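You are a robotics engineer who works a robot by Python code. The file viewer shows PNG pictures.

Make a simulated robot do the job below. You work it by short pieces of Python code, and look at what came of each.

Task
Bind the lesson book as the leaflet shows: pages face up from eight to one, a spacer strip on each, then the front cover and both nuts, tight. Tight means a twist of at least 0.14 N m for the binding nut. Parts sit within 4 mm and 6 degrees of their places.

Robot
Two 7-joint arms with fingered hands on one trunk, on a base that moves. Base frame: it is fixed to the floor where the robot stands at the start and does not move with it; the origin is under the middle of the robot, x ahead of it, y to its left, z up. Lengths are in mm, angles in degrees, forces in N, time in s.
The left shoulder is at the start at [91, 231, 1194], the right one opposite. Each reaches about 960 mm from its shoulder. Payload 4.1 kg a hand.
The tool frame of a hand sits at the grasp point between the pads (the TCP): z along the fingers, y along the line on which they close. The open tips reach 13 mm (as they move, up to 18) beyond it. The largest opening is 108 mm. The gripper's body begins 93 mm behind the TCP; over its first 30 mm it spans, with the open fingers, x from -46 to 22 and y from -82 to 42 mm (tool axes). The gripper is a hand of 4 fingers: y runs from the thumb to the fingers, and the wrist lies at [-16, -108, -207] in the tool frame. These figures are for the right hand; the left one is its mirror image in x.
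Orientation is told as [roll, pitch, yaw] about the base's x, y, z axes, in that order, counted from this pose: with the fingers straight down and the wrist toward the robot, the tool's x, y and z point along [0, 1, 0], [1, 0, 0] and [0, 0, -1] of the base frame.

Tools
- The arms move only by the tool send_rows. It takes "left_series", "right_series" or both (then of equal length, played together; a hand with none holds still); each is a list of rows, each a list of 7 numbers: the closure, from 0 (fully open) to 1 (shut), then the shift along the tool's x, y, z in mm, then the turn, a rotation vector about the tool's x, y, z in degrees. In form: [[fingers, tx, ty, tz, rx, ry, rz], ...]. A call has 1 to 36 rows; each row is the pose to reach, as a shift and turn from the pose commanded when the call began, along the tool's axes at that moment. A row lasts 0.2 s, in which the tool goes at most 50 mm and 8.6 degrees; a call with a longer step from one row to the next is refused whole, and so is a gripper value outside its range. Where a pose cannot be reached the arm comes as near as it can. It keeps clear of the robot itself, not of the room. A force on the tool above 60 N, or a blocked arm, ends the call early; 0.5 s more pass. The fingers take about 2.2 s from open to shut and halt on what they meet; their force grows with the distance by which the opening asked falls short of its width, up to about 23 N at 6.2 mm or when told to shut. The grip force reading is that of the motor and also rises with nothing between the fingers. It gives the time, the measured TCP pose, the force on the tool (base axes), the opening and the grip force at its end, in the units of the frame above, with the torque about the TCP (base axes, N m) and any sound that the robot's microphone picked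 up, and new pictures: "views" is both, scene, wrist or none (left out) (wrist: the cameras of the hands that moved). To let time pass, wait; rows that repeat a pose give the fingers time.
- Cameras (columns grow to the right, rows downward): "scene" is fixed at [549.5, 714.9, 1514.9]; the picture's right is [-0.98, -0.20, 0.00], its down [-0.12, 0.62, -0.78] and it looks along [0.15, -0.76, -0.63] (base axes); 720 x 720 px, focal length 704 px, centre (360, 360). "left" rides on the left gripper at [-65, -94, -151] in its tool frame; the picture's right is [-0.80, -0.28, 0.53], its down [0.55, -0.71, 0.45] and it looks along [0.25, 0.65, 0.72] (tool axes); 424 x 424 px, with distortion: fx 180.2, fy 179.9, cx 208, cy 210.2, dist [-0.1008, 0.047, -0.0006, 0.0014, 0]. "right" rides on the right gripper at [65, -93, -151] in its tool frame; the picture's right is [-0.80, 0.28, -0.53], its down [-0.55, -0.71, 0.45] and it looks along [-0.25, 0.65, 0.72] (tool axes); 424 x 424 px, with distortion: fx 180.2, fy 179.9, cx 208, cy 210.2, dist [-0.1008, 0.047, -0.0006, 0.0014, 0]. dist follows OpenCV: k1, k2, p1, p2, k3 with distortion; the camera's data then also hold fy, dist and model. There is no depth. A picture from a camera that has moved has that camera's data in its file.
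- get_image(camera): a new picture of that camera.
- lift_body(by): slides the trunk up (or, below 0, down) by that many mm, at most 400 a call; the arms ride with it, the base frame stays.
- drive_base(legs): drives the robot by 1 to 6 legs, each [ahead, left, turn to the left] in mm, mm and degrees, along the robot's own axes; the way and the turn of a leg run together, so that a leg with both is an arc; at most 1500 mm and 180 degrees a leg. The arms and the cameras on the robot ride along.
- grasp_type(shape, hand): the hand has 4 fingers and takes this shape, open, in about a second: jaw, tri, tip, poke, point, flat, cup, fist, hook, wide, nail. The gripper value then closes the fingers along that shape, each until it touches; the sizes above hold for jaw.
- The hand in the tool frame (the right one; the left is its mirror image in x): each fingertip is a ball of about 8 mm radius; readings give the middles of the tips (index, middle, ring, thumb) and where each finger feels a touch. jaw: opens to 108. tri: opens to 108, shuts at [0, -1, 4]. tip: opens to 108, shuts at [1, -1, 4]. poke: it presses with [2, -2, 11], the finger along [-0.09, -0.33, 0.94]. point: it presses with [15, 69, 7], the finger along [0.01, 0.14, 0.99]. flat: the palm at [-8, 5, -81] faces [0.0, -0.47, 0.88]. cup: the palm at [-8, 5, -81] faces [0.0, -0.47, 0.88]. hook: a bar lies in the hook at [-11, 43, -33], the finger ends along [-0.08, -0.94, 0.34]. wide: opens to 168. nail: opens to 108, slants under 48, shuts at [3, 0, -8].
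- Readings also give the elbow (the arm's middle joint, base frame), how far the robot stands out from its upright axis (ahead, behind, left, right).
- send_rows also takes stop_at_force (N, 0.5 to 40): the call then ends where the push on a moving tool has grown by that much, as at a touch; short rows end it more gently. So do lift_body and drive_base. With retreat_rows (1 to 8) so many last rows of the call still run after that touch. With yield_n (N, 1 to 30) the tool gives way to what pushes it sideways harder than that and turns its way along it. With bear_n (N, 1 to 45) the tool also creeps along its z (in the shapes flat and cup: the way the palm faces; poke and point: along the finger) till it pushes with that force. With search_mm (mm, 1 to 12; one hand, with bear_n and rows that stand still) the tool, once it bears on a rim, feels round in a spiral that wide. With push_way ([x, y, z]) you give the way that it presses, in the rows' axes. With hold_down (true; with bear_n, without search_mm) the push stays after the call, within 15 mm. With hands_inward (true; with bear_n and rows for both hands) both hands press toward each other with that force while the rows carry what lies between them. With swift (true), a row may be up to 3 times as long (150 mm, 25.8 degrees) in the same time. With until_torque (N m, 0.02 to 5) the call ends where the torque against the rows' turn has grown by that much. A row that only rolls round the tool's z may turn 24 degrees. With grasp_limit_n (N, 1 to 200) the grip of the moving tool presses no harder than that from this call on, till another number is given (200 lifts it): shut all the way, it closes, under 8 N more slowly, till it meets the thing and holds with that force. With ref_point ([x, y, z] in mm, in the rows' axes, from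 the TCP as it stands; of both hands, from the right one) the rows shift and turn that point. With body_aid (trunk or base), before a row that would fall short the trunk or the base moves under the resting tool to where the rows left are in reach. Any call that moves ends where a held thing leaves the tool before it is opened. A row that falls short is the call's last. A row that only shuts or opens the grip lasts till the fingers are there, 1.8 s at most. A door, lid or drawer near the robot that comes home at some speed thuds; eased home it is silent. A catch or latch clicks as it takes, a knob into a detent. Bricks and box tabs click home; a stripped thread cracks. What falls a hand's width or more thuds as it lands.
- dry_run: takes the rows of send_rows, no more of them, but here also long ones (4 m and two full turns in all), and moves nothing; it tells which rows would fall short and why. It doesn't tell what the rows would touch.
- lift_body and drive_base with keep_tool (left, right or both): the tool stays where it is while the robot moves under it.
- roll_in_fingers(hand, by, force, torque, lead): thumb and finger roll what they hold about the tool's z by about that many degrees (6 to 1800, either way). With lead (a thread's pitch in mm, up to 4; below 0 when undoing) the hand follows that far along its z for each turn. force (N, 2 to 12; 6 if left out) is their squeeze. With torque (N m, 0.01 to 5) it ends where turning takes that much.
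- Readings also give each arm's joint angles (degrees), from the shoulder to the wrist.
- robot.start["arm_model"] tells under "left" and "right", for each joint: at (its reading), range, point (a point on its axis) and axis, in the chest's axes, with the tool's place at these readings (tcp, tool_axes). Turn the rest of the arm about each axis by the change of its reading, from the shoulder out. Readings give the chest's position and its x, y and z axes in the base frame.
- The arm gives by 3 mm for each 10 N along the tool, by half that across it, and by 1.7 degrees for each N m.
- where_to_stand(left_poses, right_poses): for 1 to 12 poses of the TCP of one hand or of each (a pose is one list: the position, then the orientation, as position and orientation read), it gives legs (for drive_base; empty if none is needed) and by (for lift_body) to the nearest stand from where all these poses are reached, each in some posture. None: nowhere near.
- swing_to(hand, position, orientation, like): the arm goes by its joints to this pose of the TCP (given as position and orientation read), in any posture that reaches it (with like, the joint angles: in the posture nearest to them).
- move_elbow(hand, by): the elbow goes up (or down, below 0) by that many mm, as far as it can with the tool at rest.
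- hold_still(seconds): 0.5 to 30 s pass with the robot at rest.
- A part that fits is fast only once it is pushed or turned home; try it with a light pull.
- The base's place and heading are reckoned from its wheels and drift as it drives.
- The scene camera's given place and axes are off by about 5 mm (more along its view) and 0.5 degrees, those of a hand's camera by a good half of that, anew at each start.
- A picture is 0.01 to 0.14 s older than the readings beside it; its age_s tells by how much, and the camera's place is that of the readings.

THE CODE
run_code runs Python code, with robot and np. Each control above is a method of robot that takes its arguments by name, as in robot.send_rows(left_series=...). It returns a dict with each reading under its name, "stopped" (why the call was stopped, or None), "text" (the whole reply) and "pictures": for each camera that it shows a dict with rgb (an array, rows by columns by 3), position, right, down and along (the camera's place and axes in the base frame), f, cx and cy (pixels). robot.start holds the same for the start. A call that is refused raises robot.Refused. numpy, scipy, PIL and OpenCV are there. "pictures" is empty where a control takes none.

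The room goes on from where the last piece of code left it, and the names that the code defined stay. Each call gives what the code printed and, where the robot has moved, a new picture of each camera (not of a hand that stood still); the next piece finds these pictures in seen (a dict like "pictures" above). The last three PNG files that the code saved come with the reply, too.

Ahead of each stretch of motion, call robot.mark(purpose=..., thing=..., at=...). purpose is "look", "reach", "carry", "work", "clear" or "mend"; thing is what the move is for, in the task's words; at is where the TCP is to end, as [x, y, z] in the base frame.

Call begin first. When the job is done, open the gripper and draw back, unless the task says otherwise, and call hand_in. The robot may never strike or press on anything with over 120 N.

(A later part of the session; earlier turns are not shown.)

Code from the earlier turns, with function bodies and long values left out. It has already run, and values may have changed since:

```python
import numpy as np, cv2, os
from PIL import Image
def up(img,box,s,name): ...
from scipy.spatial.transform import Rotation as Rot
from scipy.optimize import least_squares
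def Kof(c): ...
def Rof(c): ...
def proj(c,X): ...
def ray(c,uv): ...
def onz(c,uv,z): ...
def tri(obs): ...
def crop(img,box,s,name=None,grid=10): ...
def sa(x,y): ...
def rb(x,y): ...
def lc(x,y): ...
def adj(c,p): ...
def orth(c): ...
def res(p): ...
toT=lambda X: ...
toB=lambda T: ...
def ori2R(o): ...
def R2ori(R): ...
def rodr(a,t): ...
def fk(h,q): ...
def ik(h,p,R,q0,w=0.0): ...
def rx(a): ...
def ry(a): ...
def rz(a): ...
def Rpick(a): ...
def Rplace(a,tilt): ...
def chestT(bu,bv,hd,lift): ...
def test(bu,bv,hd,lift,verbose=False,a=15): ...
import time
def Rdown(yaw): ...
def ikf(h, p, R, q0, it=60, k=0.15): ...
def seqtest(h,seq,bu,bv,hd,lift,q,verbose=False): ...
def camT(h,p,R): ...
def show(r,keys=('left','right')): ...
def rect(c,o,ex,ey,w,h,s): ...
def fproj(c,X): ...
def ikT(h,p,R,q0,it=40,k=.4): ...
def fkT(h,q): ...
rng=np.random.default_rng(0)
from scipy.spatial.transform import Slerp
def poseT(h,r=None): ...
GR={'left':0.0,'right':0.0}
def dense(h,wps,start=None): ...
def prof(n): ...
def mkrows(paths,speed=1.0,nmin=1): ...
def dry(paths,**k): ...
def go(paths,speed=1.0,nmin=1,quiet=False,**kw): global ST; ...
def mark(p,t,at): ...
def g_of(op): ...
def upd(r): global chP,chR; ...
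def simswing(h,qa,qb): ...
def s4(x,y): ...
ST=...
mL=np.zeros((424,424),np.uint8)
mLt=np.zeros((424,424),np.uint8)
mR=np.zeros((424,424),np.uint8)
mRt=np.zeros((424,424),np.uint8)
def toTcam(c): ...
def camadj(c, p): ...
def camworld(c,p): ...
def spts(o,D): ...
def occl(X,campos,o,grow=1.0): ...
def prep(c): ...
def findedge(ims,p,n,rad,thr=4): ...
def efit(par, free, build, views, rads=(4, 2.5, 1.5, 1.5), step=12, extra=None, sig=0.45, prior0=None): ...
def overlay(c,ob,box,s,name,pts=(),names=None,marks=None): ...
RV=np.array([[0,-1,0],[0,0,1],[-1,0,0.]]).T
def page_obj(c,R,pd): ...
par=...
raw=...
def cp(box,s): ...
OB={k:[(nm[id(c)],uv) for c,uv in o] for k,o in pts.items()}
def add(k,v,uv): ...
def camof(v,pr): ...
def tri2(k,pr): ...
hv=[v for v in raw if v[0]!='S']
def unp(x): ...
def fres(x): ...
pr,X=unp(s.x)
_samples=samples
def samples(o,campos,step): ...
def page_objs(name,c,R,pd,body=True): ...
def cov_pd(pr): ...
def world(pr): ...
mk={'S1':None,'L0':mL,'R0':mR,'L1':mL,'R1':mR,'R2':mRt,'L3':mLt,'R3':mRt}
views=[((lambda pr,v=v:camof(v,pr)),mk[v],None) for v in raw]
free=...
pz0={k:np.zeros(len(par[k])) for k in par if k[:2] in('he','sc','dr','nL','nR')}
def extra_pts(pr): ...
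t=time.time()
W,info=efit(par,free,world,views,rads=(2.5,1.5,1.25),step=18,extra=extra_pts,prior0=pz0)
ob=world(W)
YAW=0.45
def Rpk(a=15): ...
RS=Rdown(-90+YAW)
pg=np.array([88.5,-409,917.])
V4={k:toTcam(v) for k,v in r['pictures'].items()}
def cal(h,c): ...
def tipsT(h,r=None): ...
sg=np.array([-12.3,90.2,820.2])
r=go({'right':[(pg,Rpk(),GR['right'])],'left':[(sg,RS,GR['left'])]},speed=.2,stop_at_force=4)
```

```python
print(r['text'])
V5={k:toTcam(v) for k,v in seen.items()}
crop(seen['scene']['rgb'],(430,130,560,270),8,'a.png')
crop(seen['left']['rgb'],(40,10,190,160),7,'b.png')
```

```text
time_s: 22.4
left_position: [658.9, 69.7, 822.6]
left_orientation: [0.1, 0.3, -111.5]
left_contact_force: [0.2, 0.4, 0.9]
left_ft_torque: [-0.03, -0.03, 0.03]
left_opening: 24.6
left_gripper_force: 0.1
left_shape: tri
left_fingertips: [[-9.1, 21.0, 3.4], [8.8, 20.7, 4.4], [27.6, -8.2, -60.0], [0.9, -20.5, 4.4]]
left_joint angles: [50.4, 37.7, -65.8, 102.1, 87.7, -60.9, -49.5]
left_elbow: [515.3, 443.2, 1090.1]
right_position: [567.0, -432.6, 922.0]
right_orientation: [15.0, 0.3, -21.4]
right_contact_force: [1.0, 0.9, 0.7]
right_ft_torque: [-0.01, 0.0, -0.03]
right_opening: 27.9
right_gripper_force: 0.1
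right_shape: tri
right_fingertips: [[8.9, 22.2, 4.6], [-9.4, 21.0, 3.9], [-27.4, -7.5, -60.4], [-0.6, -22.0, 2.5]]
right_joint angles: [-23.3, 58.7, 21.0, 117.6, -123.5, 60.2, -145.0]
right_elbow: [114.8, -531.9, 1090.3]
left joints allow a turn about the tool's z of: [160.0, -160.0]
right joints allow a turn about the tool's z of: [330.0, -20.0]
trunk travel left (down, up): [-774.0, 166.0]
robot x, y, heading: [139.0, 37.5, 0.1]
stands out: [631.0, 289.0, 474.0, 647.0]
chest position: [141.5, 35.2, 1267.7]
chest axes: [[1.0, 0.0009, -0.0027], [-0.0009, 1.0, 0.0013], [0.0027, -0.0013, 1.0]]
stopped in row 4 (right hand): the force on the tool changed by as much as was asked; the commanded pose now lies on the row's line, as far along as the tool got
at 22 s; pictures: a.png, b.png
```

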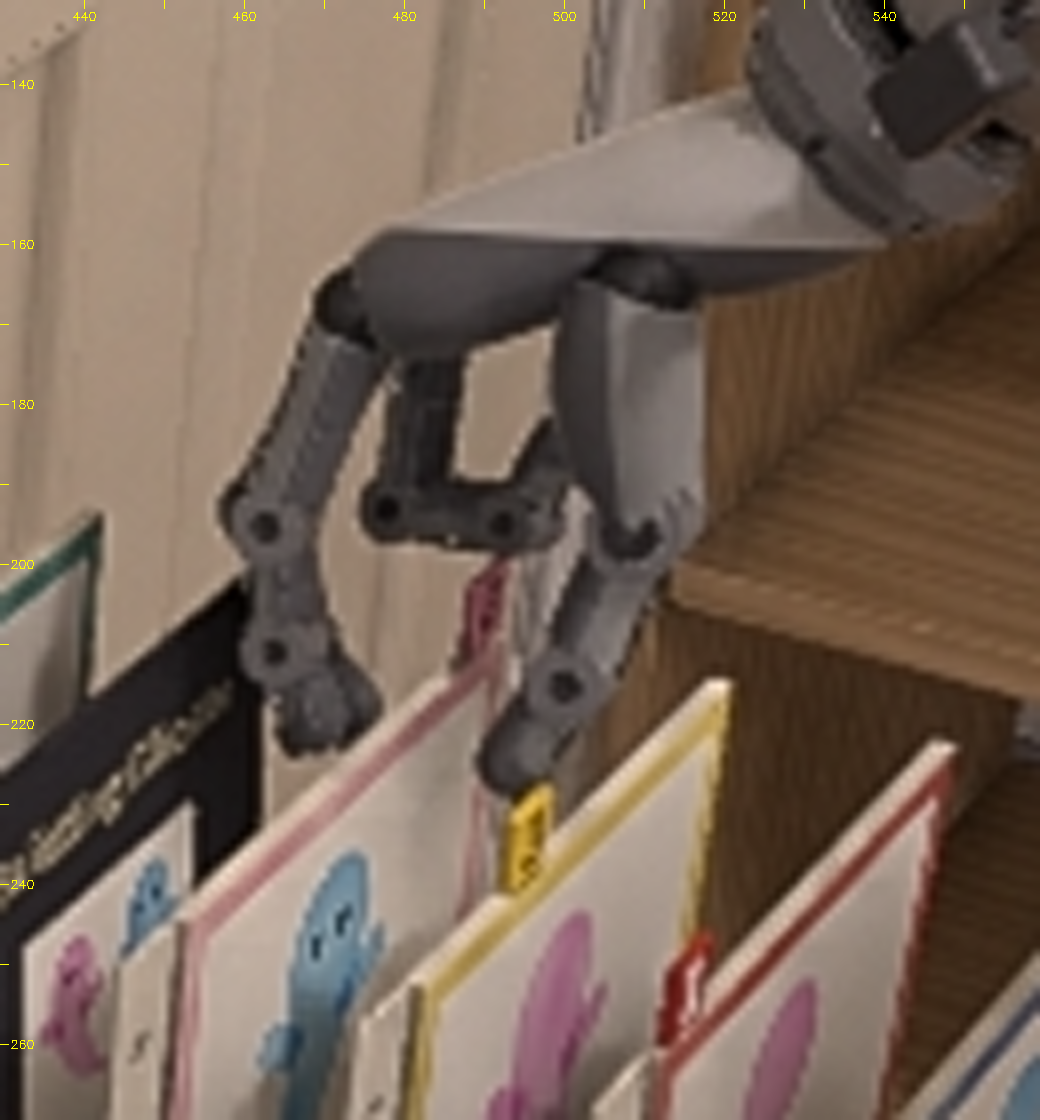

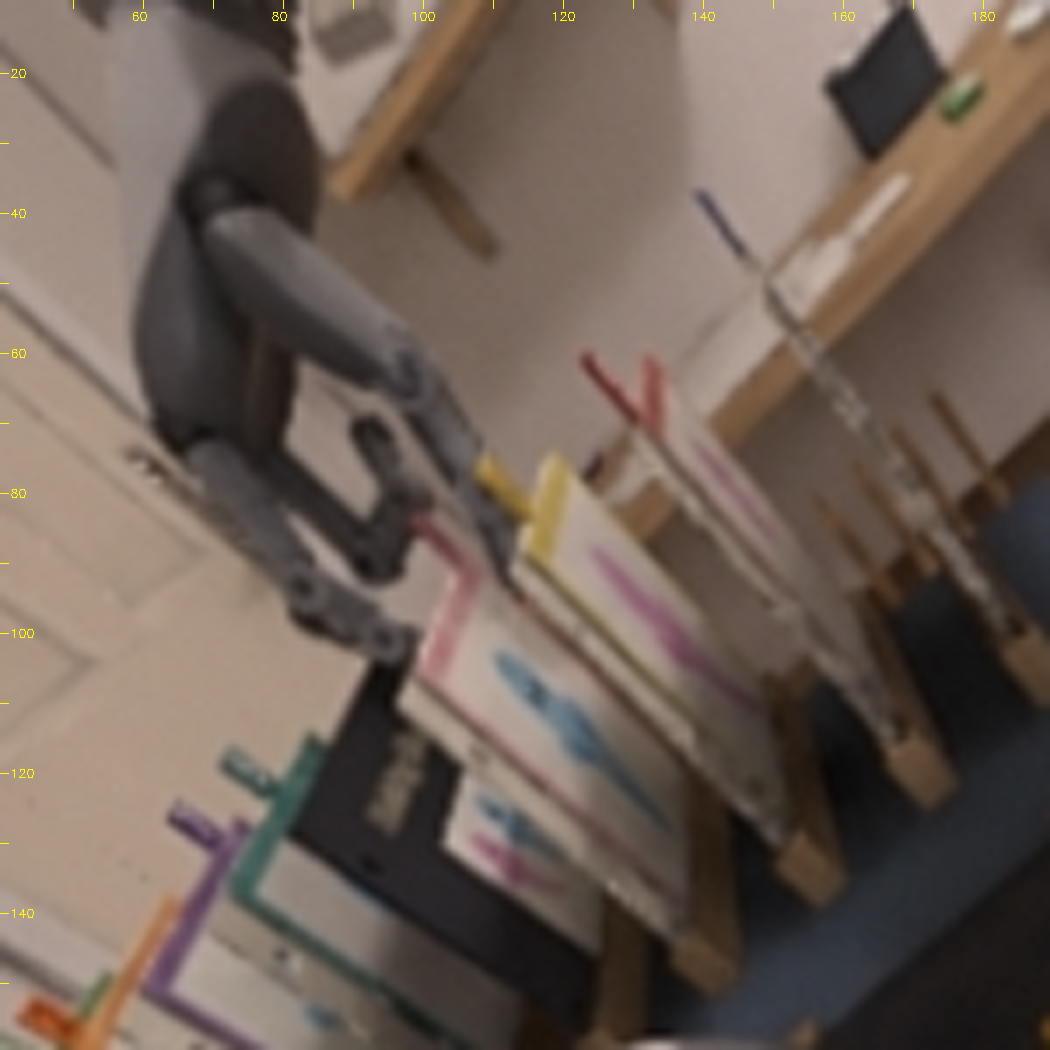

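```python
def rel(h,d=(0,0,0),g=None,rot=None,n=1,about=None,**kw):
    """shift d (table axes) and turn rot (table axes, rotvec deg) about a point, from the commanded pose"""
    global ST
    p,R=poseT(h); g1=GR[h] if g is None else g; rows=[]
    for i in range(1,n+1):
        f=i/n; Q=Rot.from_rotvec(np.radians(np.array(rot if rot is not None else (0,0,0),float))*f).as_matrix()
        dd=np.array(d,float)*f+((Q-np.eye(3))@(p-np.array(about)) if about is not None else 0)
        rows.append([float(g1)]+list(map(float,R.T@dd))+list(map(float,np.degrees(Rot.from_matrix(R.T@Q@R).as_rotvec()))))
    rows+= [rows[-1]]*kw.pop('hold',0)
    r=robot.send_rows(**{h+'_series':rows},**kw); ST={**ST,**r}; GR[h]=g1; show(r,(h,)); return r
def touch(r):
    for k in r:
        if 'touch' in k or 'sound' in k or 'feel' in k: print('  ',k,r[k])
mark('reach','page 8',poseT('right')[0])
r=rel('right',(-1,0,0.3),g=1.0,hold=2); print(r['right_fingertips']); touch(r)
mark('reach','spacer strip',sg)
r=rel('left',(0,0.2,-2.0),n=1)
r=rel('left',g=1.0,hold=2,grasp_limit_n=10); print(r['left_fingertips']); touch(r); print(r['text'])
```

```text
t 23.5 stopped: None
right T [  87.7 -408.7  920.6] ori [15.0, 0.3, -21.4] F [0.4, -1.0, -0.2] M [0.04, 0.02, -0.01] open 6.6 gf 0.0 q [-23.5, 58.6, 21.0, 117.8, -123.5, 60.1, -145.0]
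[[9.6, 6.2, 4.1], [-9.7, 9.6, 4.2], [-27.4, -7.5, -60.4], [0.0, -13.2, 3.2]]
   right_touch [[9.7, -0.3, 5.2], None, None, [0.0, -5.0, 3.4]]
t 24.2 stopped: None
left T [-12.7  90.2 821. ] ori [0.1, 0.3, -111.5] F [-0.1, 0.6, 0.0] M [-0.03, 0.0, -0.01] open 24.6 gf 0.0 q [50.2, 37.7, -65.8, 102.0, 87.6, -60.8, -49.7]
t 25.9 stopped: None
left T [-11.8  90.8 821.6] ori [0.1, 0.3, -111.5] F [-0.4, -0.2, 2.3] M [-0.02, -0.01, -0.03] open 14.1 gf 10.1 q [50.2, 37.7, -65.8, 102.1, 87.6, -60.9, -49.6]
[[-10.4, 16.1, 3.9], [9.3, 15.7, 3.8], [27.1, -6.5, -70.5], [-0.2, -15.3, 2.7]]
   left_touch [[-10.7, 11.4, 4.4], [9.6, 11.5, 4.8], None, [-0.6, -10.4, 4.0]]
   right_touch [[6.1, 0.8, 3.6], [-6.8, 0.9, 2.8], None, [1.4, -3.9, 2.7]]
time_s: 25.9
left_position: [659.5, 69.4, 821.6]
left_orientation: [0.1, 0.3, -111.5]
left_contact_force: [-0.4, -0.2, 2.3]
left_mean force: [-0.12, -0.02, 1.16]
left_ft_torque: [-0.02, -0.01, -0.03]
left_opening: 14.1
left_gripper_force: 10.1
left_shape: tri
left_fingertips: [[-10.4, 16.1, 3.9], [9.3, 15.7, 3.8], [27.1, -6.5, -70.5], [-0.2, -15.3, 2.7]]
left_touch: [[-10.7, 11.4, 4.4], [9.6, 11.5, 4.8], -, [-0.6, -10.4, 4.0]]
left_joint angles: [50.2, 37.7, -65.8, 102.1, 87.6, -60.9, -49.6]
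left_elbow: [514.7, 444.0, 1090.6]
right_position: [565.6, -431.1, 920.6]
right_orientation: [14.9, 0.3, -21.4]
right_contact_force: [-0.2, -0.1, -1.0]
right_mean force: [0.02, -0.48, 0.19]
right_ft_torque: [-0.01, -0.03, -0.01]
right_opening: 0.2
right_gripper_force: 23.1
right_shape: tri
right_fingertips: [[6.1, 4.9, 3.7], [-7.0, 5.0, 3.2], [-26.8, -3.8, -70.8], [0.5, -10.2, 3.2]]
right_touch: [[6.1, 0.8, 3.6], [-6.8, 0.9, 2.8], -, [1.4, -3.9, 2.7]]
right_joint angles: [-23.6, 58.6, 21.0, 117.7, -123.5, 60.0, -145.1]
right_elbow: [114.6, -530.9, 1092.0]
left joints allow a turn about the tool's z of: [160.0, -160.0]
trunk travel left (down, up): [-774.0, 166.0]
robot x, y, heading: [139.0, 37.5, 0.0]
stands out: [631.0, 289.0, 475.0, 647.0]
chest position: [141.4, 35.0, 1267.8]
chest axes: [[1.0, 0.0008, -0.0027], [-0.0008, 1.0, 0.0014], [0.0027, -0.0014, 1.0]]
at 26 s; pictures: scene, right, left
```

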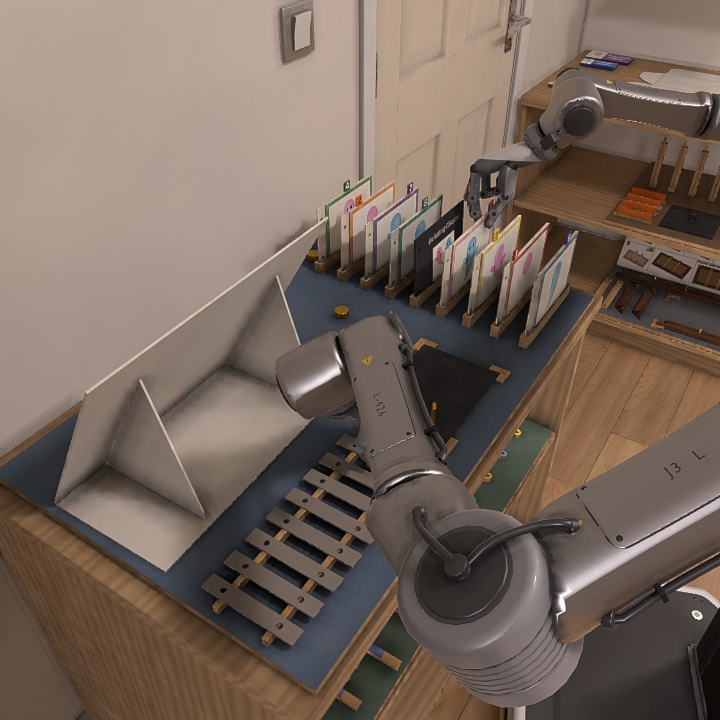

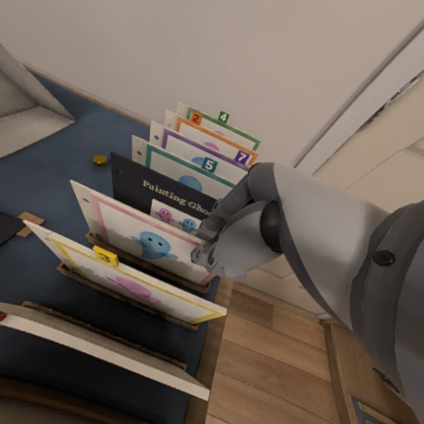

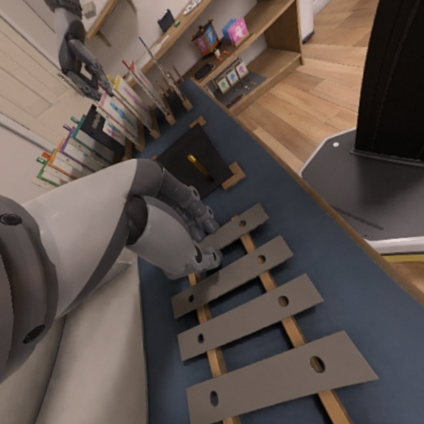

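```python
SPH=np.array([[7,5,4,9],[-7,5,4,9],[9,18,-18,11],[-9,18,-18,11],[9,31,-45,13],[-9,31,-45,13],[8,26,-95,19],[-28,26,-95,19],[-12,5,-105,33],[-14,-30,-130,36],[0,-10,3,9],[-3,-22,-20,11],[-8,-35,-45,14],[-12,-38,-85,22],[-27,25,-42,11],[-27,0,-42,11],[65,-93,-151,28],[30,-85,-160,25],[-16,-70,-158,42],[-16,-108,-207,72]],float)
RF=np.array([[0,-1,0],[1,0,0],[0,0,1.]]).T
INRACK=set(range(9)); STACK=[806.0]
def boxes(skip=None):
    B={'table':(np.array([150,-45,753.9]),np.eye(3),np.array([276,433,50.])),'wall':(np.array([532,0,1000.]),np.eye(3),np.array([100,2000,1000.])),
       'board':(np.array([238,170,934.]),rz(1.6)@ry(-29.6),np.array([4,212,155.])),'fin':(np.array([195,40,903.]),np.eye(3),np.array([62,3,102.])),
       'stack':(np.array([-1,-80,(804+STACK[0])/2]),np.eye(3),np.array([68,93,(STACK[0]-804)/2])),
       'postN':(np.array([-41.5,-1,831.]),np.eye(3),np.array([3,3,28.])),'postF':(np.array([38.5,0,831.]),np.eye(3),np.array([3,3,28.]))}
    for i in range(9):
        if i==skip: continue
        u=-68.5+52.2*i; B['rack%d'%i]=(np.array([u,-353,815.]),np.eye(3),np.array([8,98,11.]))
        if i in INRACK: B['pg%d'%i]=(np.array([u,-353,877.]),np.eye(3),np.array([3.5,91,74.]))
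    return B
def sdist(X,b):
    q=np.abs((X-b[0])@b[1])-b[2]; return np.linalg.norm(np.maximum(q,0),axis=1)+np.minimum(q.max(1),0)
def check(h,wps,held=None,skip=None,start=None,n=60,lim=25):
    at,_,_=dense(h,wps,start); B=boxes(skip); worst={}
    sp=SPH*[1 if h=='right' else -1,1,1,1]
    for f in np.linspace(0,1,n):
        p,R,g=at(f)
        for nm_,X,rad in [('hand',p+sp[:,:3]@R.T,sp[:,3])]+([('held',p+held@R.T,0)] if held is not None else []):
            for k,b in B.items():
                d=sdist(X,b)-rad; j=d.argmin()
                if d[j]<worst.get((nm_,k),(lim,))[0]: worst[(nm_,k)]=(round(float(d[j]),1),round(f,2),int(j))
    print('clear:',worst)
PD=np.array([180,130,4.7,2.2,11.5,3.5,22.])
def holes_local(pd): return np.array([[-pd[0]/2+pd[4],s*40,pd[3]/2] for s in(-1,1)])
def held_pts(c,R,pd): return np.array([c+R@[x*pd[0]/2,y*pd[1]/2,0] for x in np.linspace(-1,1,9) for y in np.linspace(-1,1,7)])
pR,RR_=poseT('right')
Rp=rz(YAW)@RV; cpg=np.array([88.6,-353.3,803.5+65]); inh=(RR_.T@(cpg-pR),RR_.T@Rp); print(inh[0])
POST=np.array([W['bk'][0],W['bk'][1],W['ptz'][0]])
def tcp_for(inh,pd,hm,tilt,yaw=None,pitch=0):
    Rd=rz(YAW if yaw is None else yaw)@rx(-tilt)@ry(pitch)@RF; Rt=Rd@inh[1].T
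    hl=inh[0]+inh[1]@holes_local(pd).mean(0); return np.array(hm)-Rt@hl,Rt
ph,Rh=tcp_for(inh,PD,POST+[0,0,22],10); print(ph,Rh)
def mixR(Ra,Rb,f): return Slerp([0,1],Rot.from_matrix(np.array([Ra,Rb])))(f).as_matrix()
wR=[(pR+[0,0,35],RR_,1.),(np.array([88,-345,1075.]),mixR(RR_,Rh,.05),1.),(np.array([70,-215,1055.]),mixR(RR_,Rh,.5),1.),(ph+[0,-8,35],mixR(RR_,Rh,.95),1.),(ph,Rh,1.)]
check('right',wR,held_pts(*inh,PD),skip=3)
print(robot.dry_run(**mkrows({'right':wR},speed=.8))['text'])
tipsP=np.array([POST+[-40,0,0],POST+[40,0,0],POST+[-40,0,15],POST+[40,0,15],POST+[65,11,15]])
for p,yw in [([20,100,885],-90),([20,100,885],-80),([10,100,885],-70),([20,90,900],-75),([30,90,880],-80),([10,85,880],-65)]:
    c=orth(camT('left',p,Rdown(yw))); uv=fproj(c,tipsP); dm=cv2.distanceTransform(1-mLt,cv2.DIST_L2,3)
    print(p,yw,uv.round().tolist(),dm[uv[:,1].astype(int),uv[:,0].astype(int)].round(),np.linalg.norm(c['position']-POST).round())
```

```text
[40.1  1.6 64.6]
[  51.6 -132.   903.4] [[ 0.2 -0.  -1. ]
 [ 1.  -0.2  0.2]
 [-0.2 -1.  -0. ]]
clear: {('hand', 'pg2'): (3.7, np.float64(0.0), 12), ('hand', 'pg4'): (7.6, np.float64(0.0), 5), ('held', 'table'): (-0.4, np.float64(0.0), 0), ('held', 'pg2'): (10.3, np.float64(0.41), 42), ('held', 'pg1'): (22.3, np.float64(0.58), 56), ('hand', 'board'): (20.5, np.float64(1.0), 16), ('held', 'postN'): (19.7, np.float64(1.0), 1), ('held', 'postF'): (19.6, np.float64(1.0), 5)}
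every row is in reach
right fingertips at the last pose, as now bent (base frame): [[634.0, -155.0, 897.0], [628.0, -166.0, 899.0], [676.0, -224.0, 915.0], [633.0, -157.0, 913.0]]
[20, 100, 885] -90 [[234.0, 171.0], [190.0, 202.0], [229.0, 165.0], [184.0, 198.0], [173.0, 212.0]] [37.  0. 36.  0.  0.] 267.0
[20, 100, 885] -80 [[248.0, 169.0], [199.0, 195.0], [243.0, 162.0], [194.0, 190.0], [180.0, 203.0]] [49.  0. 49.  0.  0.] 261.0
[10, 100, 885] -70 [[254.0, 172.0], [203.0, 191.0], [250.0, 165.0], [198.0, 186.0], [184.0, 197.0]] [55.  0. 55.  0.  0.] 257.0
[20, 90, 900] -75 [[260.0, 181.0], [210.0, 202.0], [256.0, 174.0], [204.0, 197.0], [191.0, 209.0]] [56.  0. 55.  0.  0.] 262.0
[30, 90, 880] -80 [[255.0, 168.0], [204.0, 195.0], [251.0, 160.0], [198.0, 190.0], [184.0, 204.0]] [58.  0. 58.  0.  0.] 248.0
[10, 85, 880] -65 [[261.0, 179.0], [206.0, 195.0], [257.0, 172.0], [200.0, 189.0], [184.0, 200.0]] [56.  0. 57.  0.  0.] 241.0
at 26 s; pictures: scene
```

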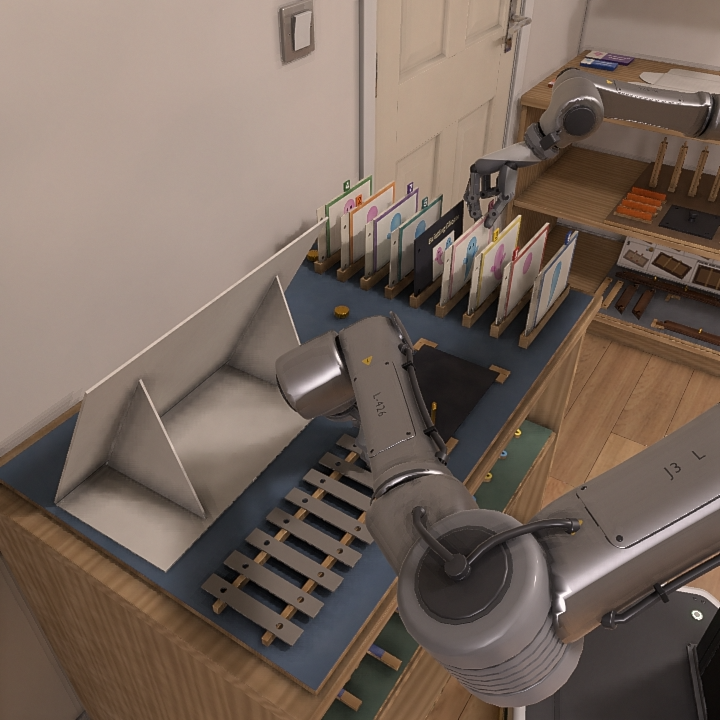

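```python
mLs=mLt.copy()
c0=orth(camT('left',[0,0,0],np.eye(3)))
cv2.fillConvexPoly(mLs,fproj(c0,np.array([[-68,-13,4],[-68,13,4],[68,13,4],[68,-13,4.]])).astype(np.int32),1)
dm=cv2.distanceTransform(1-mLs,cv2.DIST_L2,3)
tp=np.array([POST+[s*40,0,dz] for s in(-1,1) for dz in(-25,0,12)]+[POST+[s*65,11,10] for s in(-1,1)])
res_=[];Bx=boxes()
for i in range(30000):
    rv=rng.uniform(-1,1,3)*[30,25,30]; R=Rot.from_rotvec(np.radians(rv)).as_matrix()@RS
    p=rng.uniform([-60,50,850],[50,150,960]); c=camT('left',p,R); uv=fproj(c,tp)
    if (uv<25).any() or (uv>400).any(): continue
    m=dm[uv[:,1].astype(int),uv[:,0].astype(int)].min()
    if m<5: continue
    X=p+(SPH[:,:3]*[-1,1,1])@R.T
    if (sdist(X,Bx['board'])-SPH[:,3]).min()<45 or (sdist(X,Bx['fin'])-SPH[:,3]).min()<40 or (X[:,1]-SPH[:,3]).min()<45: continue
    res_.append((np.linalg.norm(c['position']-POST)+2.5*np.linalg.norm(rv),p,rv,m,c['position']))
res_.sort(key=lambda x:x[0])
for x in res_[:12]: print(round(x[0]),x[1].round(),x[2].round(),round(x[3]),x[4].round())
```

```text
290 [ 41. 127. 851.] [ 4. -3. 19.] 9 [ -58.  183. 1003.]
293 [ 46. 135. 854.] [-1. -3. 13.] 5 [ -46.  213. 1000.]
295 [ 38.  98. 852.] [-2.  1. 30.] 5 [ -64.  153. 1002.]
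297 [ 46. 145. 851.] [23. -7. 22.] 27 [ -56.  142. 1010.]
298 [ 40. 134. 859.] [16. -2. 21.] 16 [ -53.  152. 1023.]
298 [ 48. 139. 862.] [ 20. -13.  13.] 6 [ -65.  157. 1012.]
299 [ 35. 133. 851.] [  4. -14.  18.] 5 [-89. 185. 984.]
299 [ 46. 124. 858.] [17.  0. 30.] 26 [ -44.  126. 1024.]
300 [ 43. 143. 854.] [-1. -3. 12.] 6 [ -49.  222. 1000.]
300 [ 42. 123. 859.] [-1.  3. 19.] 7 [ -44.  193. 1012.]
301 [ 50. 150. 860.] [ 2. -5. 10.] 9 [ -43.  225. 1007.]
302 [ 44. 143. 859.] [ 25. -16.  18.] 13 [ -77.  138. 1004.]
at 26 s; pictures: none, as the robot has not moved
```

```python
pw=np.array([42,130,854.]); Rw=Rot.from_rotvec(np.radians([9,-2,21])).as_matrix()@RS
pLl,RLl=poseT('left')
mark('carry','page 8',ph)
r=go({'right':[(pR+[0,0,38],RR_,1.)],'left':[(pLl+[0,0,22],RLl,1.),(pw,Rw,1.)]},speed=.45,views='wrist'); touch(r)
V6={k:toTcam(v) for k,v in r['pictures'].items()}
def held_ob(h,inh,pd,r=None,name='pg'):
    p,R=poseT(h,r); return page_objs(name,p+R@inh[0],R@inh[1],pd)
overlay(cal('right',V6['right']),held_ob('right',inh,PD),(40,150,240,320),5,'a.png')
crop(V6['left']['rgb'],(150,90,350,300),5,'b.png')
```

```text
t 28.2 stopped: None
right T [  87.6 -408.   957.7] ori [14.8, 0.3, -21.4] F [-0.2, 0.2, -0.2] M [-0.02, -0.01, 0.02] open 0.2 gf 22.6 q [-23.7, 62.0, 24.7, 119.9, -120.2, 63.3, -142.7]
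left T [ 42.6 130.6 853.5] ori [3.7, 8.1, -90.3] F [-0.5, -0.5, -0.6] M [0.0, 0.01, 0.01] open 11.6 gf 9.7 q [53.0, 38.6, -65.5, 102.8, 71.4, -60.3, -23.8]
   left_touch [[-9.4, 8.2, 6.7], [10.4, 7.6, 5.5], None, [3.7, -12.1, 10.5]]
   right_touch [[7.1, 1.8, 3.8], [-8.2, -0.7, 3.0], None, [-0.2, -3.4, 3.0]]
at 28 s; pictures: scene, right, left, a.png, b.png
```

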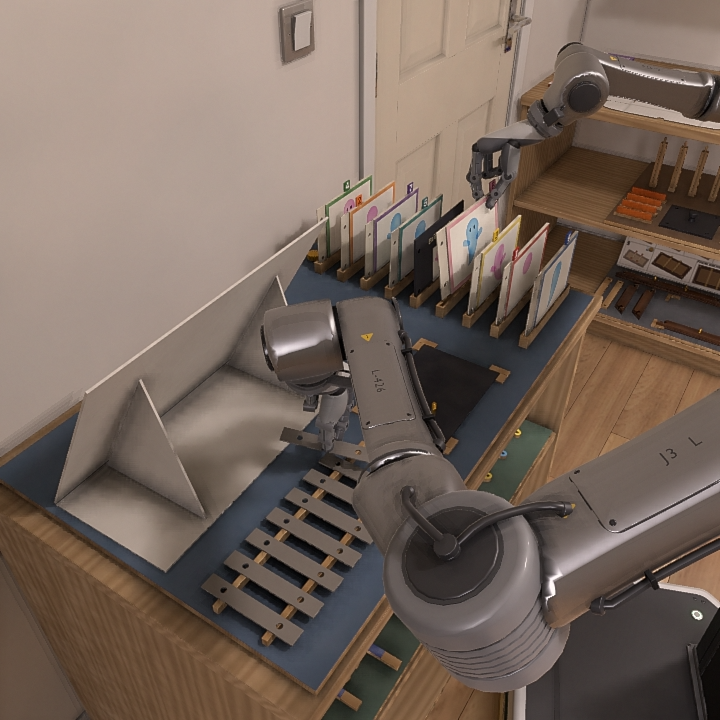

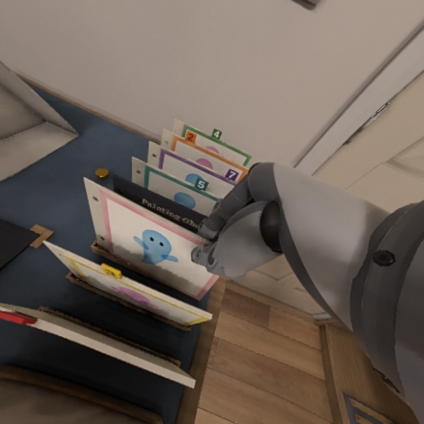

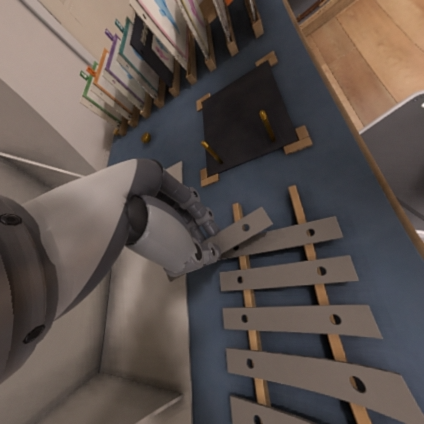

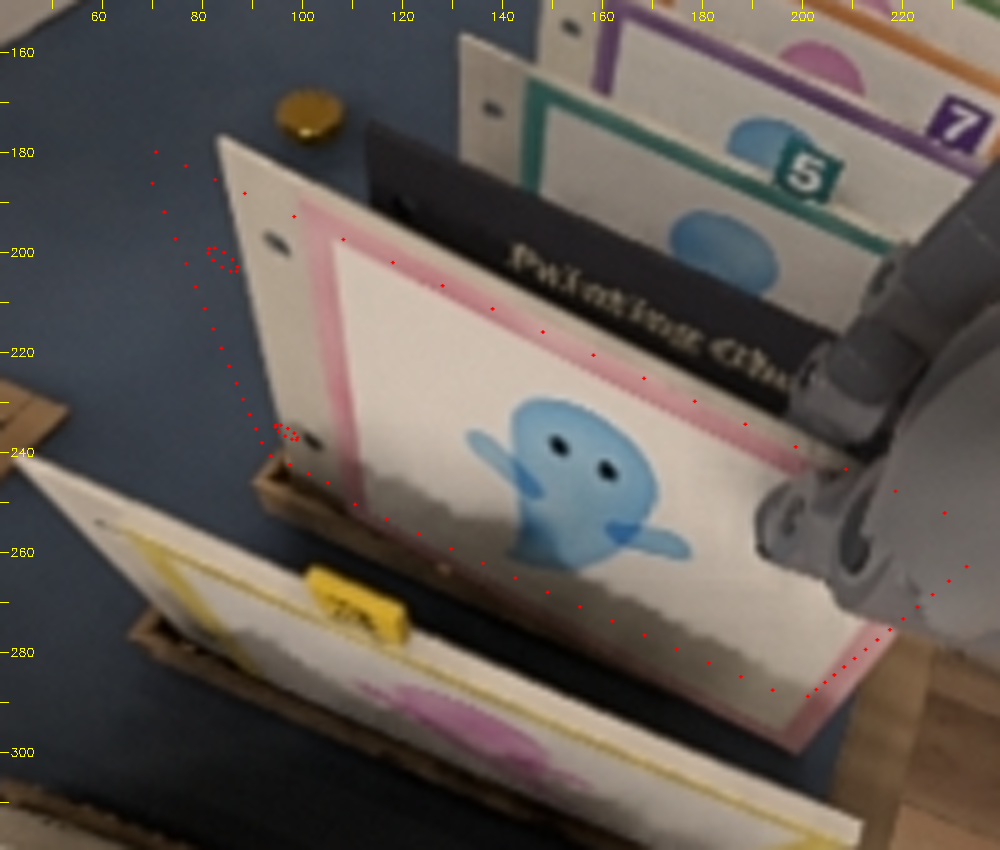

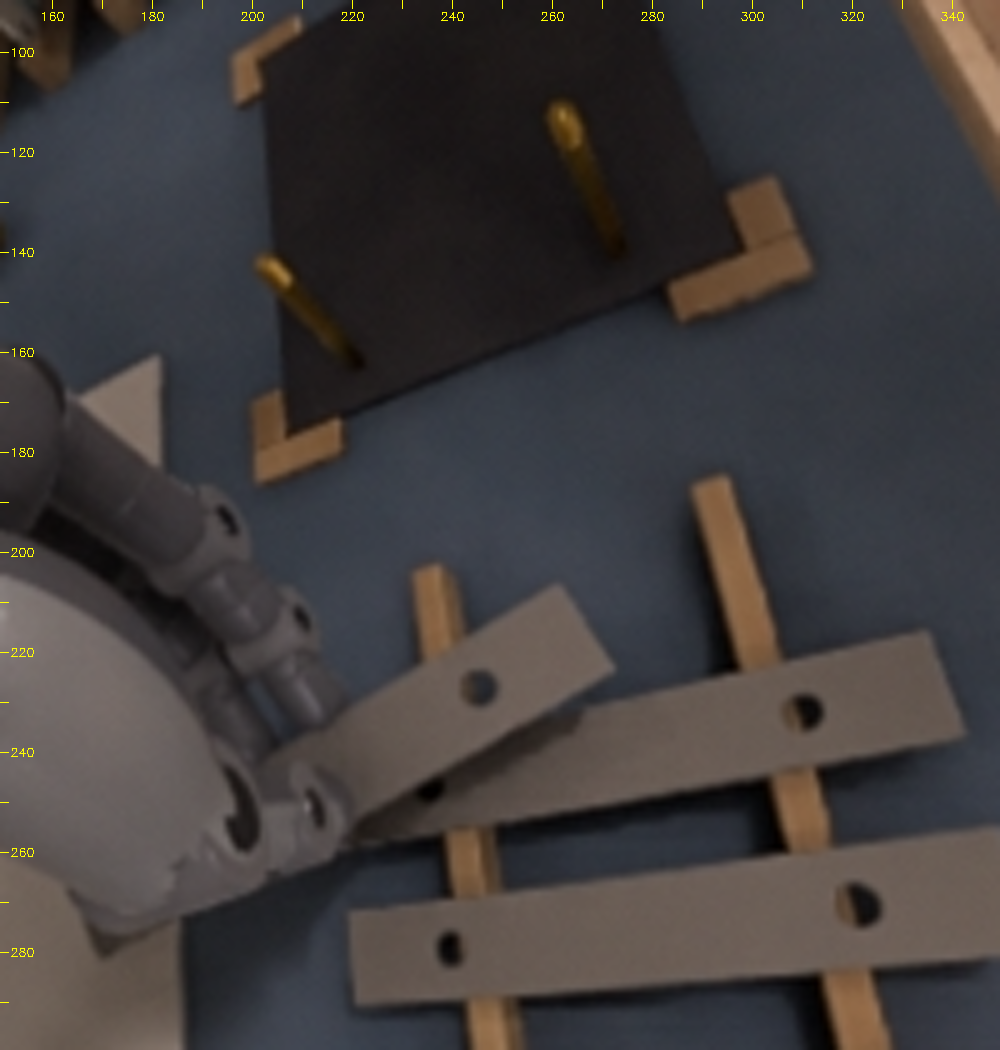

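```python
print(r['left_fingertips'],r['right_fingertips'])
V6={k:toTcam(v) for k,v in seen.items()}
crop(V6['scene']['rgb'],(400,130,560,330),5,'a.png')
crop(V6['scene']['rgb'],(270,380,390,480),8,'b.png')
crop(V6['left']['rgb'],(90,0,270,110),6,'c.png')
```

```text
[[-9.6, 12.5, 4.4], [10.4, 12.5, 3.2], [26.9, -5.0, -71.5], [-1.1, -10.6, 2.2]] [[5.6, 5.0, 5.0], [-10.2, 5.7, 3.9], [-26.8, -3.8, -70.8], [1.1, -9.4, 3.7]]
at 28 s; pictures: a.png, b.png, c.png
```

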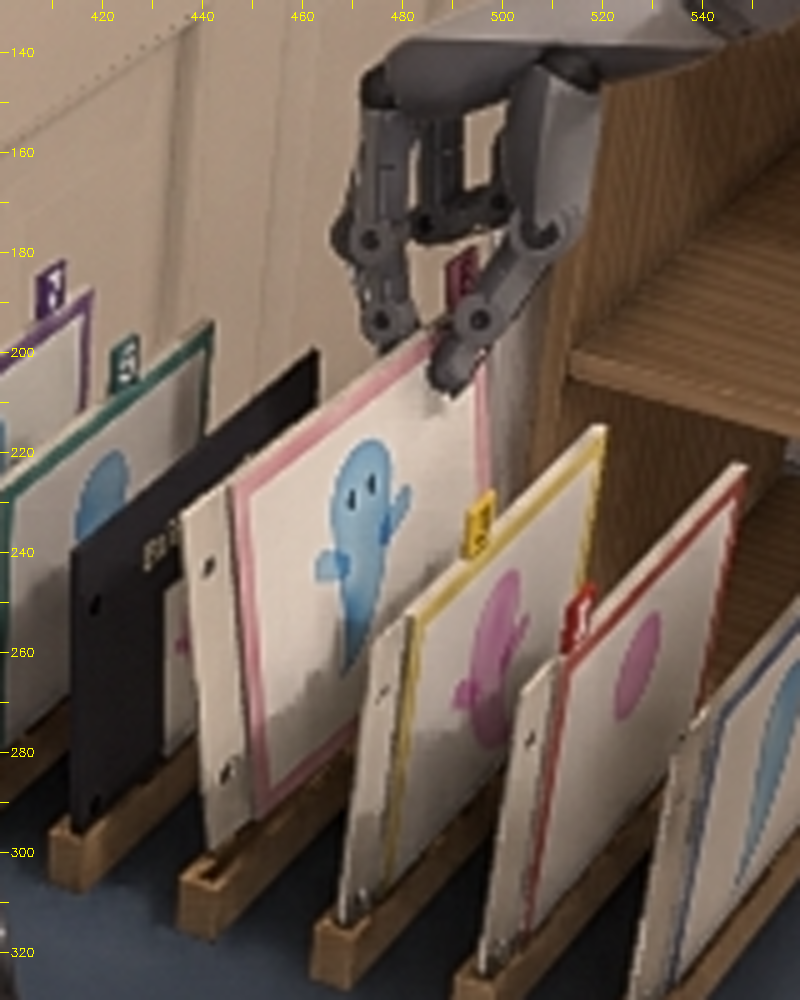

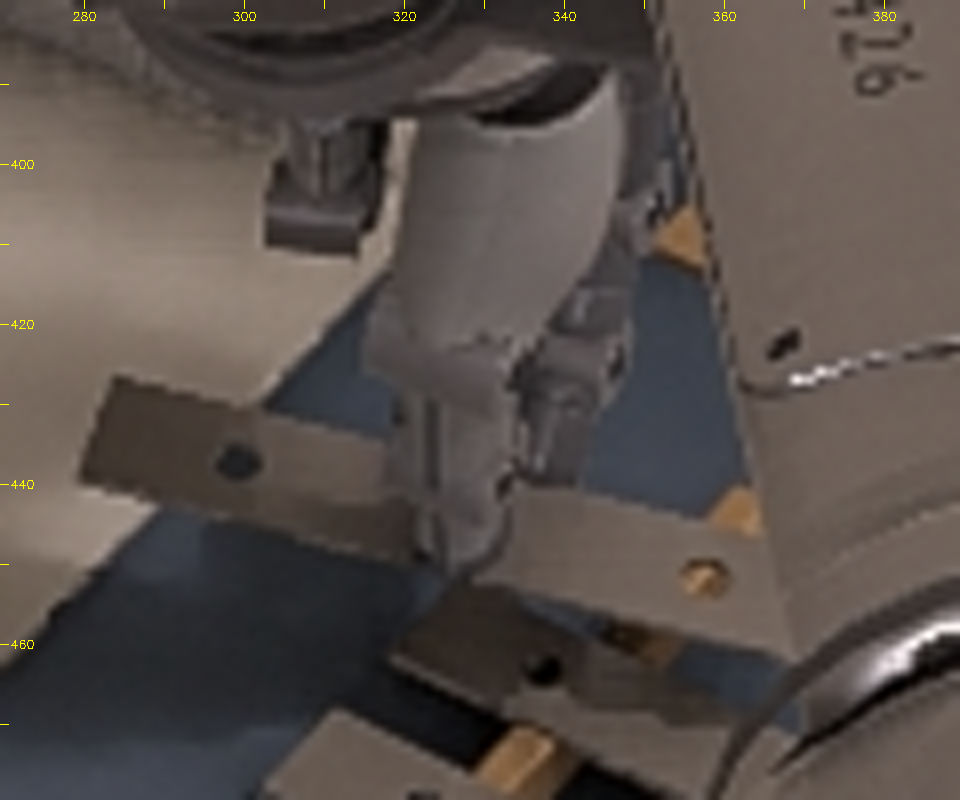

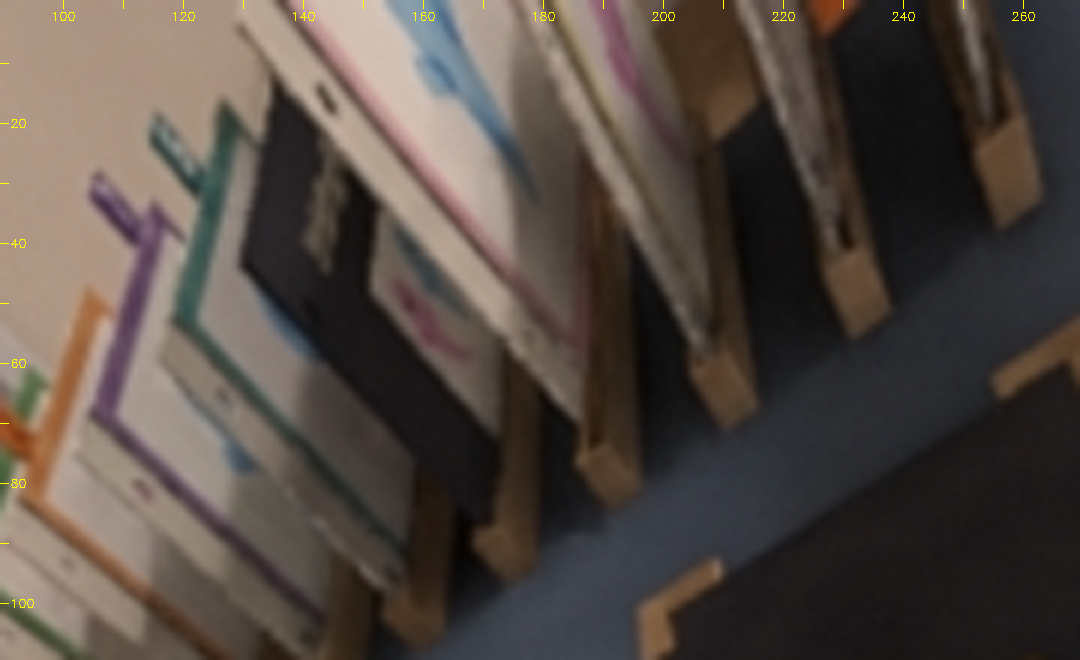

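```python
def strip_objs(c,R,name='st'):
    Ls,Ws,ts,hr=130,21,1.6,3.5
    return {name:dict(c=np.array(c),R=R,h=np.array([Ls,Ws,ts])/2,circ=[((s*40,0,ts/2),hr) for s in(-1,1)])}
def pfit(c0,R0_,obs,sig=(20,20,20,15,15,15)):
    # obs: (cam, local point, uv)
    def f(x):
        R=R0_@Rot.from_rotvec(np.radians(x[3:])).as_matrix(); c=c0+R0_@x[:3]
        return np.r_[np.concatenate([(fproj(cm,c+R@np.array(X,float))[0]-uv)/.5 for cm,X,uv in obs]),x/np.array(sig)]
    s=least_squares(f,np.zeros(6)); x=s.x
    print('pfit',x,'res',(s.fun[:-6]*.5).round(1))
    return c0+R0_@x[:3],R0_@Rot.from_rotvec(np.radians(x[3:])).as_matrix()
cS,cL,cR=cal('scene',V6['scene']),cal('left',V6['left']),cal('right',V6['right'])
a6=cp((400,130),5); b6=cp((40,150),5); c6=cp((90,0),6)
p,R=poseT('right')
hT,hB=(-78.5,40,2.2),(-78.5,-40,2.2)
cpg6,Rpg6=pfit(p+R@inh[0],R@inh[1],[(cS,hT,a6(208,567)),(cS,hB,a6(225,774)),(cS,(-90,65,1),a6(183,512)),(cS,(-90,-65,1),a6(209,857)),(cR,hT,b6(277,243)),(cR,hB,b6(311,440)),(cR,(-90,65,1),b6(219,137)),(cR,(90,-65,4.7),b6(798,753)),(cL,hT,c6(326,99)),(cL,(-90,-65,1),c6(583,430))])
print('corners',[ (cpg6+Rpg6@[x,y,0]).round(1) for x in(-90,90) for y in(-65,65)])
p,R=poseT('left'); a7=cp((270,380),8); b7=cp((150,90),5)
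Rs0=R@np.diag([1,-1,-1.])
cst,Rst=pfit(p+R@[0,0,4],Rs0,[(cS,(40,0,.8),a7(238,461)),(cS,(-40,0,.8),a7(704,579)),(cS,(65,10.5,.8),a7(78,481)),(cS,(65,-10.5,.8),a7(115,375)),(cL,(-40,0,.8),b7(479,688)),(cL,(-65,10.5,.8),b7(616,668)),(cL,(-65,-10.5,.8),b7(559,584))])
print(R.T@(cst-p))
```

```text
pfit [ 1.5 -5.1 -1.8 -7.  -5.5  2.7] res [ 1.4 -0.   0.6  0.1  0.9  0.2  0.3 -1.2 -0.5  0.  -0.1 -0.2  0.4 -0.8 -0.5 -0.2  0.4  2.  -1.  -0.5]
corners [array([  89.9, -267.6,  831.1]), array([ 106. , -261.9,  959.9]), array([  74.6, -446.7,  840.9]), array([  90.7, -440.9,  969.8])]
pfit [ -0.6   1.8  -5.1 -18.5  -1.9  -1.4] res [ 0.1  0.3  0.1  0.2 -0.5 -0.4  0.   0.2 -0.1 -0.1 -0.1  0.3  0.1 -0.5]
[-0.6 -1.8  9.1]
at 28 s; pictures: none, as the robot has not moved
```

```python
p,R=poseT('left'); inhS=(R.T@(cst-p),R.T@Rst)
Rsd=RS@np.diag([1,-1,-1.]); Rt=mixR(RS,Rsd@inhS[1].T,.8); pt=np.array([-12.3,89,818.6])-Rt@inhS[0]; print(pt,R2ori(Rt))
mark('mend','spacer strip',pt)
r=go({'left':[(pt+[5,2,18],mixR(R,Rt,.9),1.),(pt,Rt,1.)]},speed=.6,grasp_limit_n=3,views='wrist'); touch(r); print(r['left_fingertips'])
crop(r['pictures']['left']['rgb'],(150,150,330,330),5,'a.png')
```

```text
[-11.4  85.  827. ] [ -1.4  14.8 -88.6]
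t 30.1 stopped: None
left T [-11.   84.2 828.2] ori [-1.5, 14.8, -110.1] F [0.6, 0.0, -0.2] M [-0.02, 0.03, 0.04] open 8.4 gf 3.0 q [55.8, 33.8, -72.3, 104.5, 75.6, -68.1, -33.3]
   left_touch [[-8.6, 6.9, 6.6], [8.0, 7.4, 6.8], None, [3.9, -10.5, 11.8]]
   right_touch [[10.8, 0.1, 3.5], [-7.0, 0.8, 3.4], None, [1.2, -4.2, 2.9]]
[[-10.9, 13.4, 3.4], [9.3, 13.9, 4.6], [26.9, -6.5, -66.2], [-1.0, -11.2, 2.9]]
at 30 s; pictures: scene, left, a.png
```

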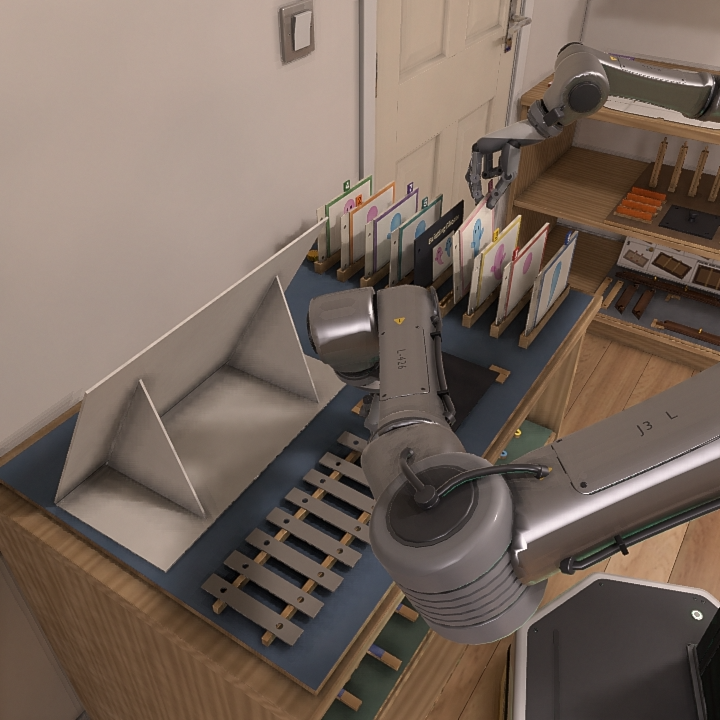

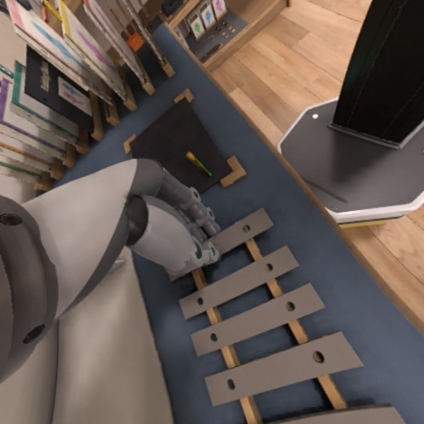

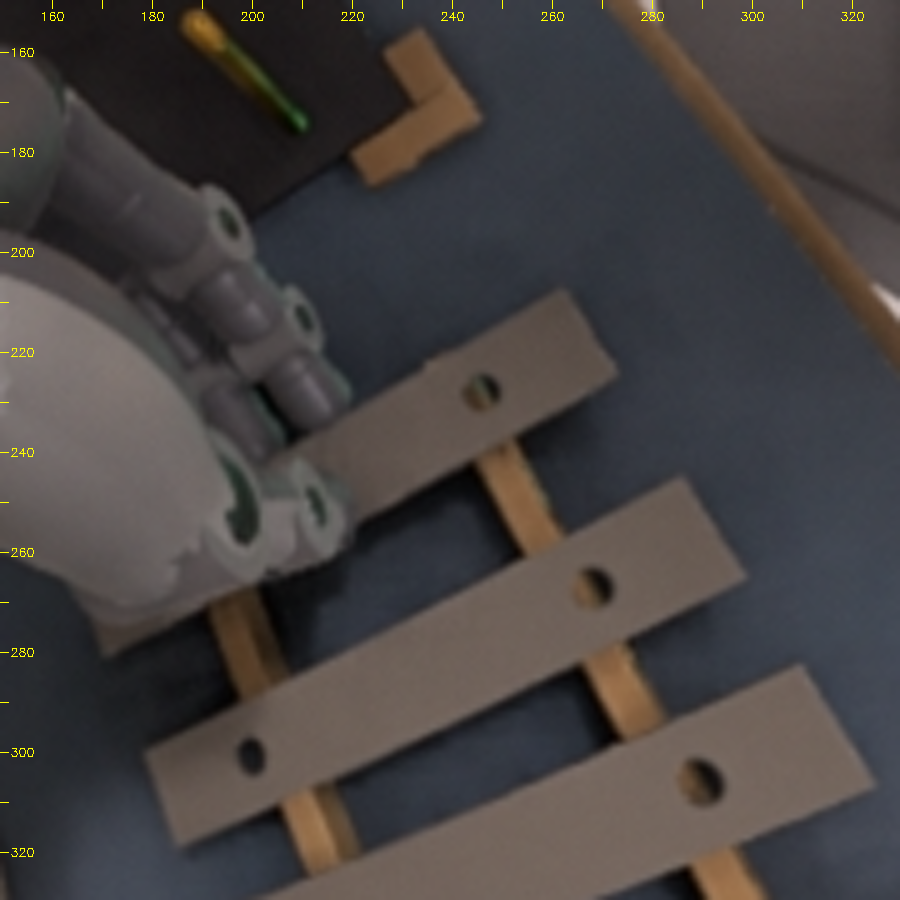

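```python
r=rel('left',(0,0,-1),g=g_of(27),hold=1); touch(r)
pw=np.array([42,130,860.])
p,R=poseT('left')
r=go({'left':[(p+[0,0,20],R,GR['left']),(pw,Rw,GR['left'])]},speed=.8); touch(r)
ims=[]
for i in range(8):
    r=robot.hold_still(seconds=0.5); ST={**ST,**r}
    print(r['time_s'],r['right_fingertips'],r['right_touch'],r['right_gripper_force'])
    c=robot.get_image(camera='right')['pictures']['right']; ims.append(crop(c['rgb'],(40,150,240,320),1.6,grid=0))
Image.fromarray(np.vstack([np.hstack(ims[:4]),np.hstack(ims[4:])])).save('a.png')
```

```text
t 31.0 stopped: None
left T [-12.1  84.6 826.9] ori [-1.5, 14.8, -110.1] F [-0.2, 0.0, -0.2] M [0.01, -0.01, 0.02] open 22.5 gf 0.1 q [55.7, 33.9, -72.3, 104.5, 75.5, -68.0, -33.3]
   right_touch [[8.8, 0.1, 3.8], [-7.2, 1.0, 2.9], None, [0.6, -4.1, 3.3]]
t 32.8 stopped: None
left T [ 41.8 131.1 860.1] ori [3.7, 8.5, -90.4] F [-0.3, -0.3, 0.3] M [0.02, 0.0, -0.01] open 26.5 gf 0.0 q [53.9, 39.0, -65.9, 103.4, 71.6, -60.5, -23.1]
   right_touch [[9.2, 1.1, 4.8], [-11.6, 1.6, 3.0], None, [1.4, -4.2, 3.1]]
33.3 [[10.5, 5.0, 5.1], [-9.8, 5.7, 4.3], [-26.8, -3.8, -70.8], [1.2, -9.8, 3.3]] [[10.2, 0.1, 4.3], [-10.4, 1.0, 2.8], None, [1.4, -4.6, 2.8]] 22.9
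33.8 [[10.7, 4.8, 3.9], [-9.2, 7.3, 4.1], [-26.8, -3.8, -70.8], [1.2, -9.8, 3.3]] [[11.2, 0.2, 4.5], [-10.2, 1.9, 4.9], None, [2.0, -3.3, 3.6]] 22.9
34.3 [[8.3, 4.4, 4.0], [-6.2, 5.9, 4.3], [-26.8, -3.8, -70.8], [1.2, -9.8, 3.3]] [[8.4, 0.0, 4.3], [-7.8, 1.2, 2.5], None, [1.0, -4.8, 2.5]] 22.9
34.8 [[10.7, 3.3, 4.1], [-11.2, 5.2, 3.0], [-26.8, -3.8, -70.8], [1.2, -9.8, 3.3]] [[10.0, 0.0, 4.5], [-11.9, 0.3, 3.5], None, [1.1, -5.0, 2.3]] 22.7
35.3 [[9.9, 4.6, 4.7], [-10.1, 5.7, 3.8], [-26.8, -3.8, -70.8], [1.2, -9.8, 3.3]] [[8.9, -0.1, 3.9], [-9.3, 0.8, 2.7], None, [1.5, -4.8, 2.9]] 22.7
35.8 [[13.1, 3.3, 3.2], [-9.4, 6.7, 4.3], [-26.8, -3.8, -70.8], [1.2, -9.8, 3.3]] [[12.1, -1.8, 3.5], [-10.5, 2.1, 4.6], None, [2.0, -4.6, 2.8]] 23.0
36.3 [[10.3, 4.8, 4.0], [-9.4, 6.1, 4.1], [-26.8, -3.8, -70.8], [1.2, -9.8, 3.3]] [[9.1, -1.3, 3.8], [-9.2, 1.1, 2.5], None, [0.4, -4.7, 3.0]] 23.1
36.8 [[12.2, 2.9, 4.4], [-9.9, 6.1, 4.2], [-26.8, -3.8, -70.8], [1.1, -10.9, 2.4]] [[12.7, -2.4, 2.8], [-10.3, 0.9, 4.3], None, [0.5, -6.4, 3.1]] 23.2
at 37 s; pictures: scene, left, a.png
```

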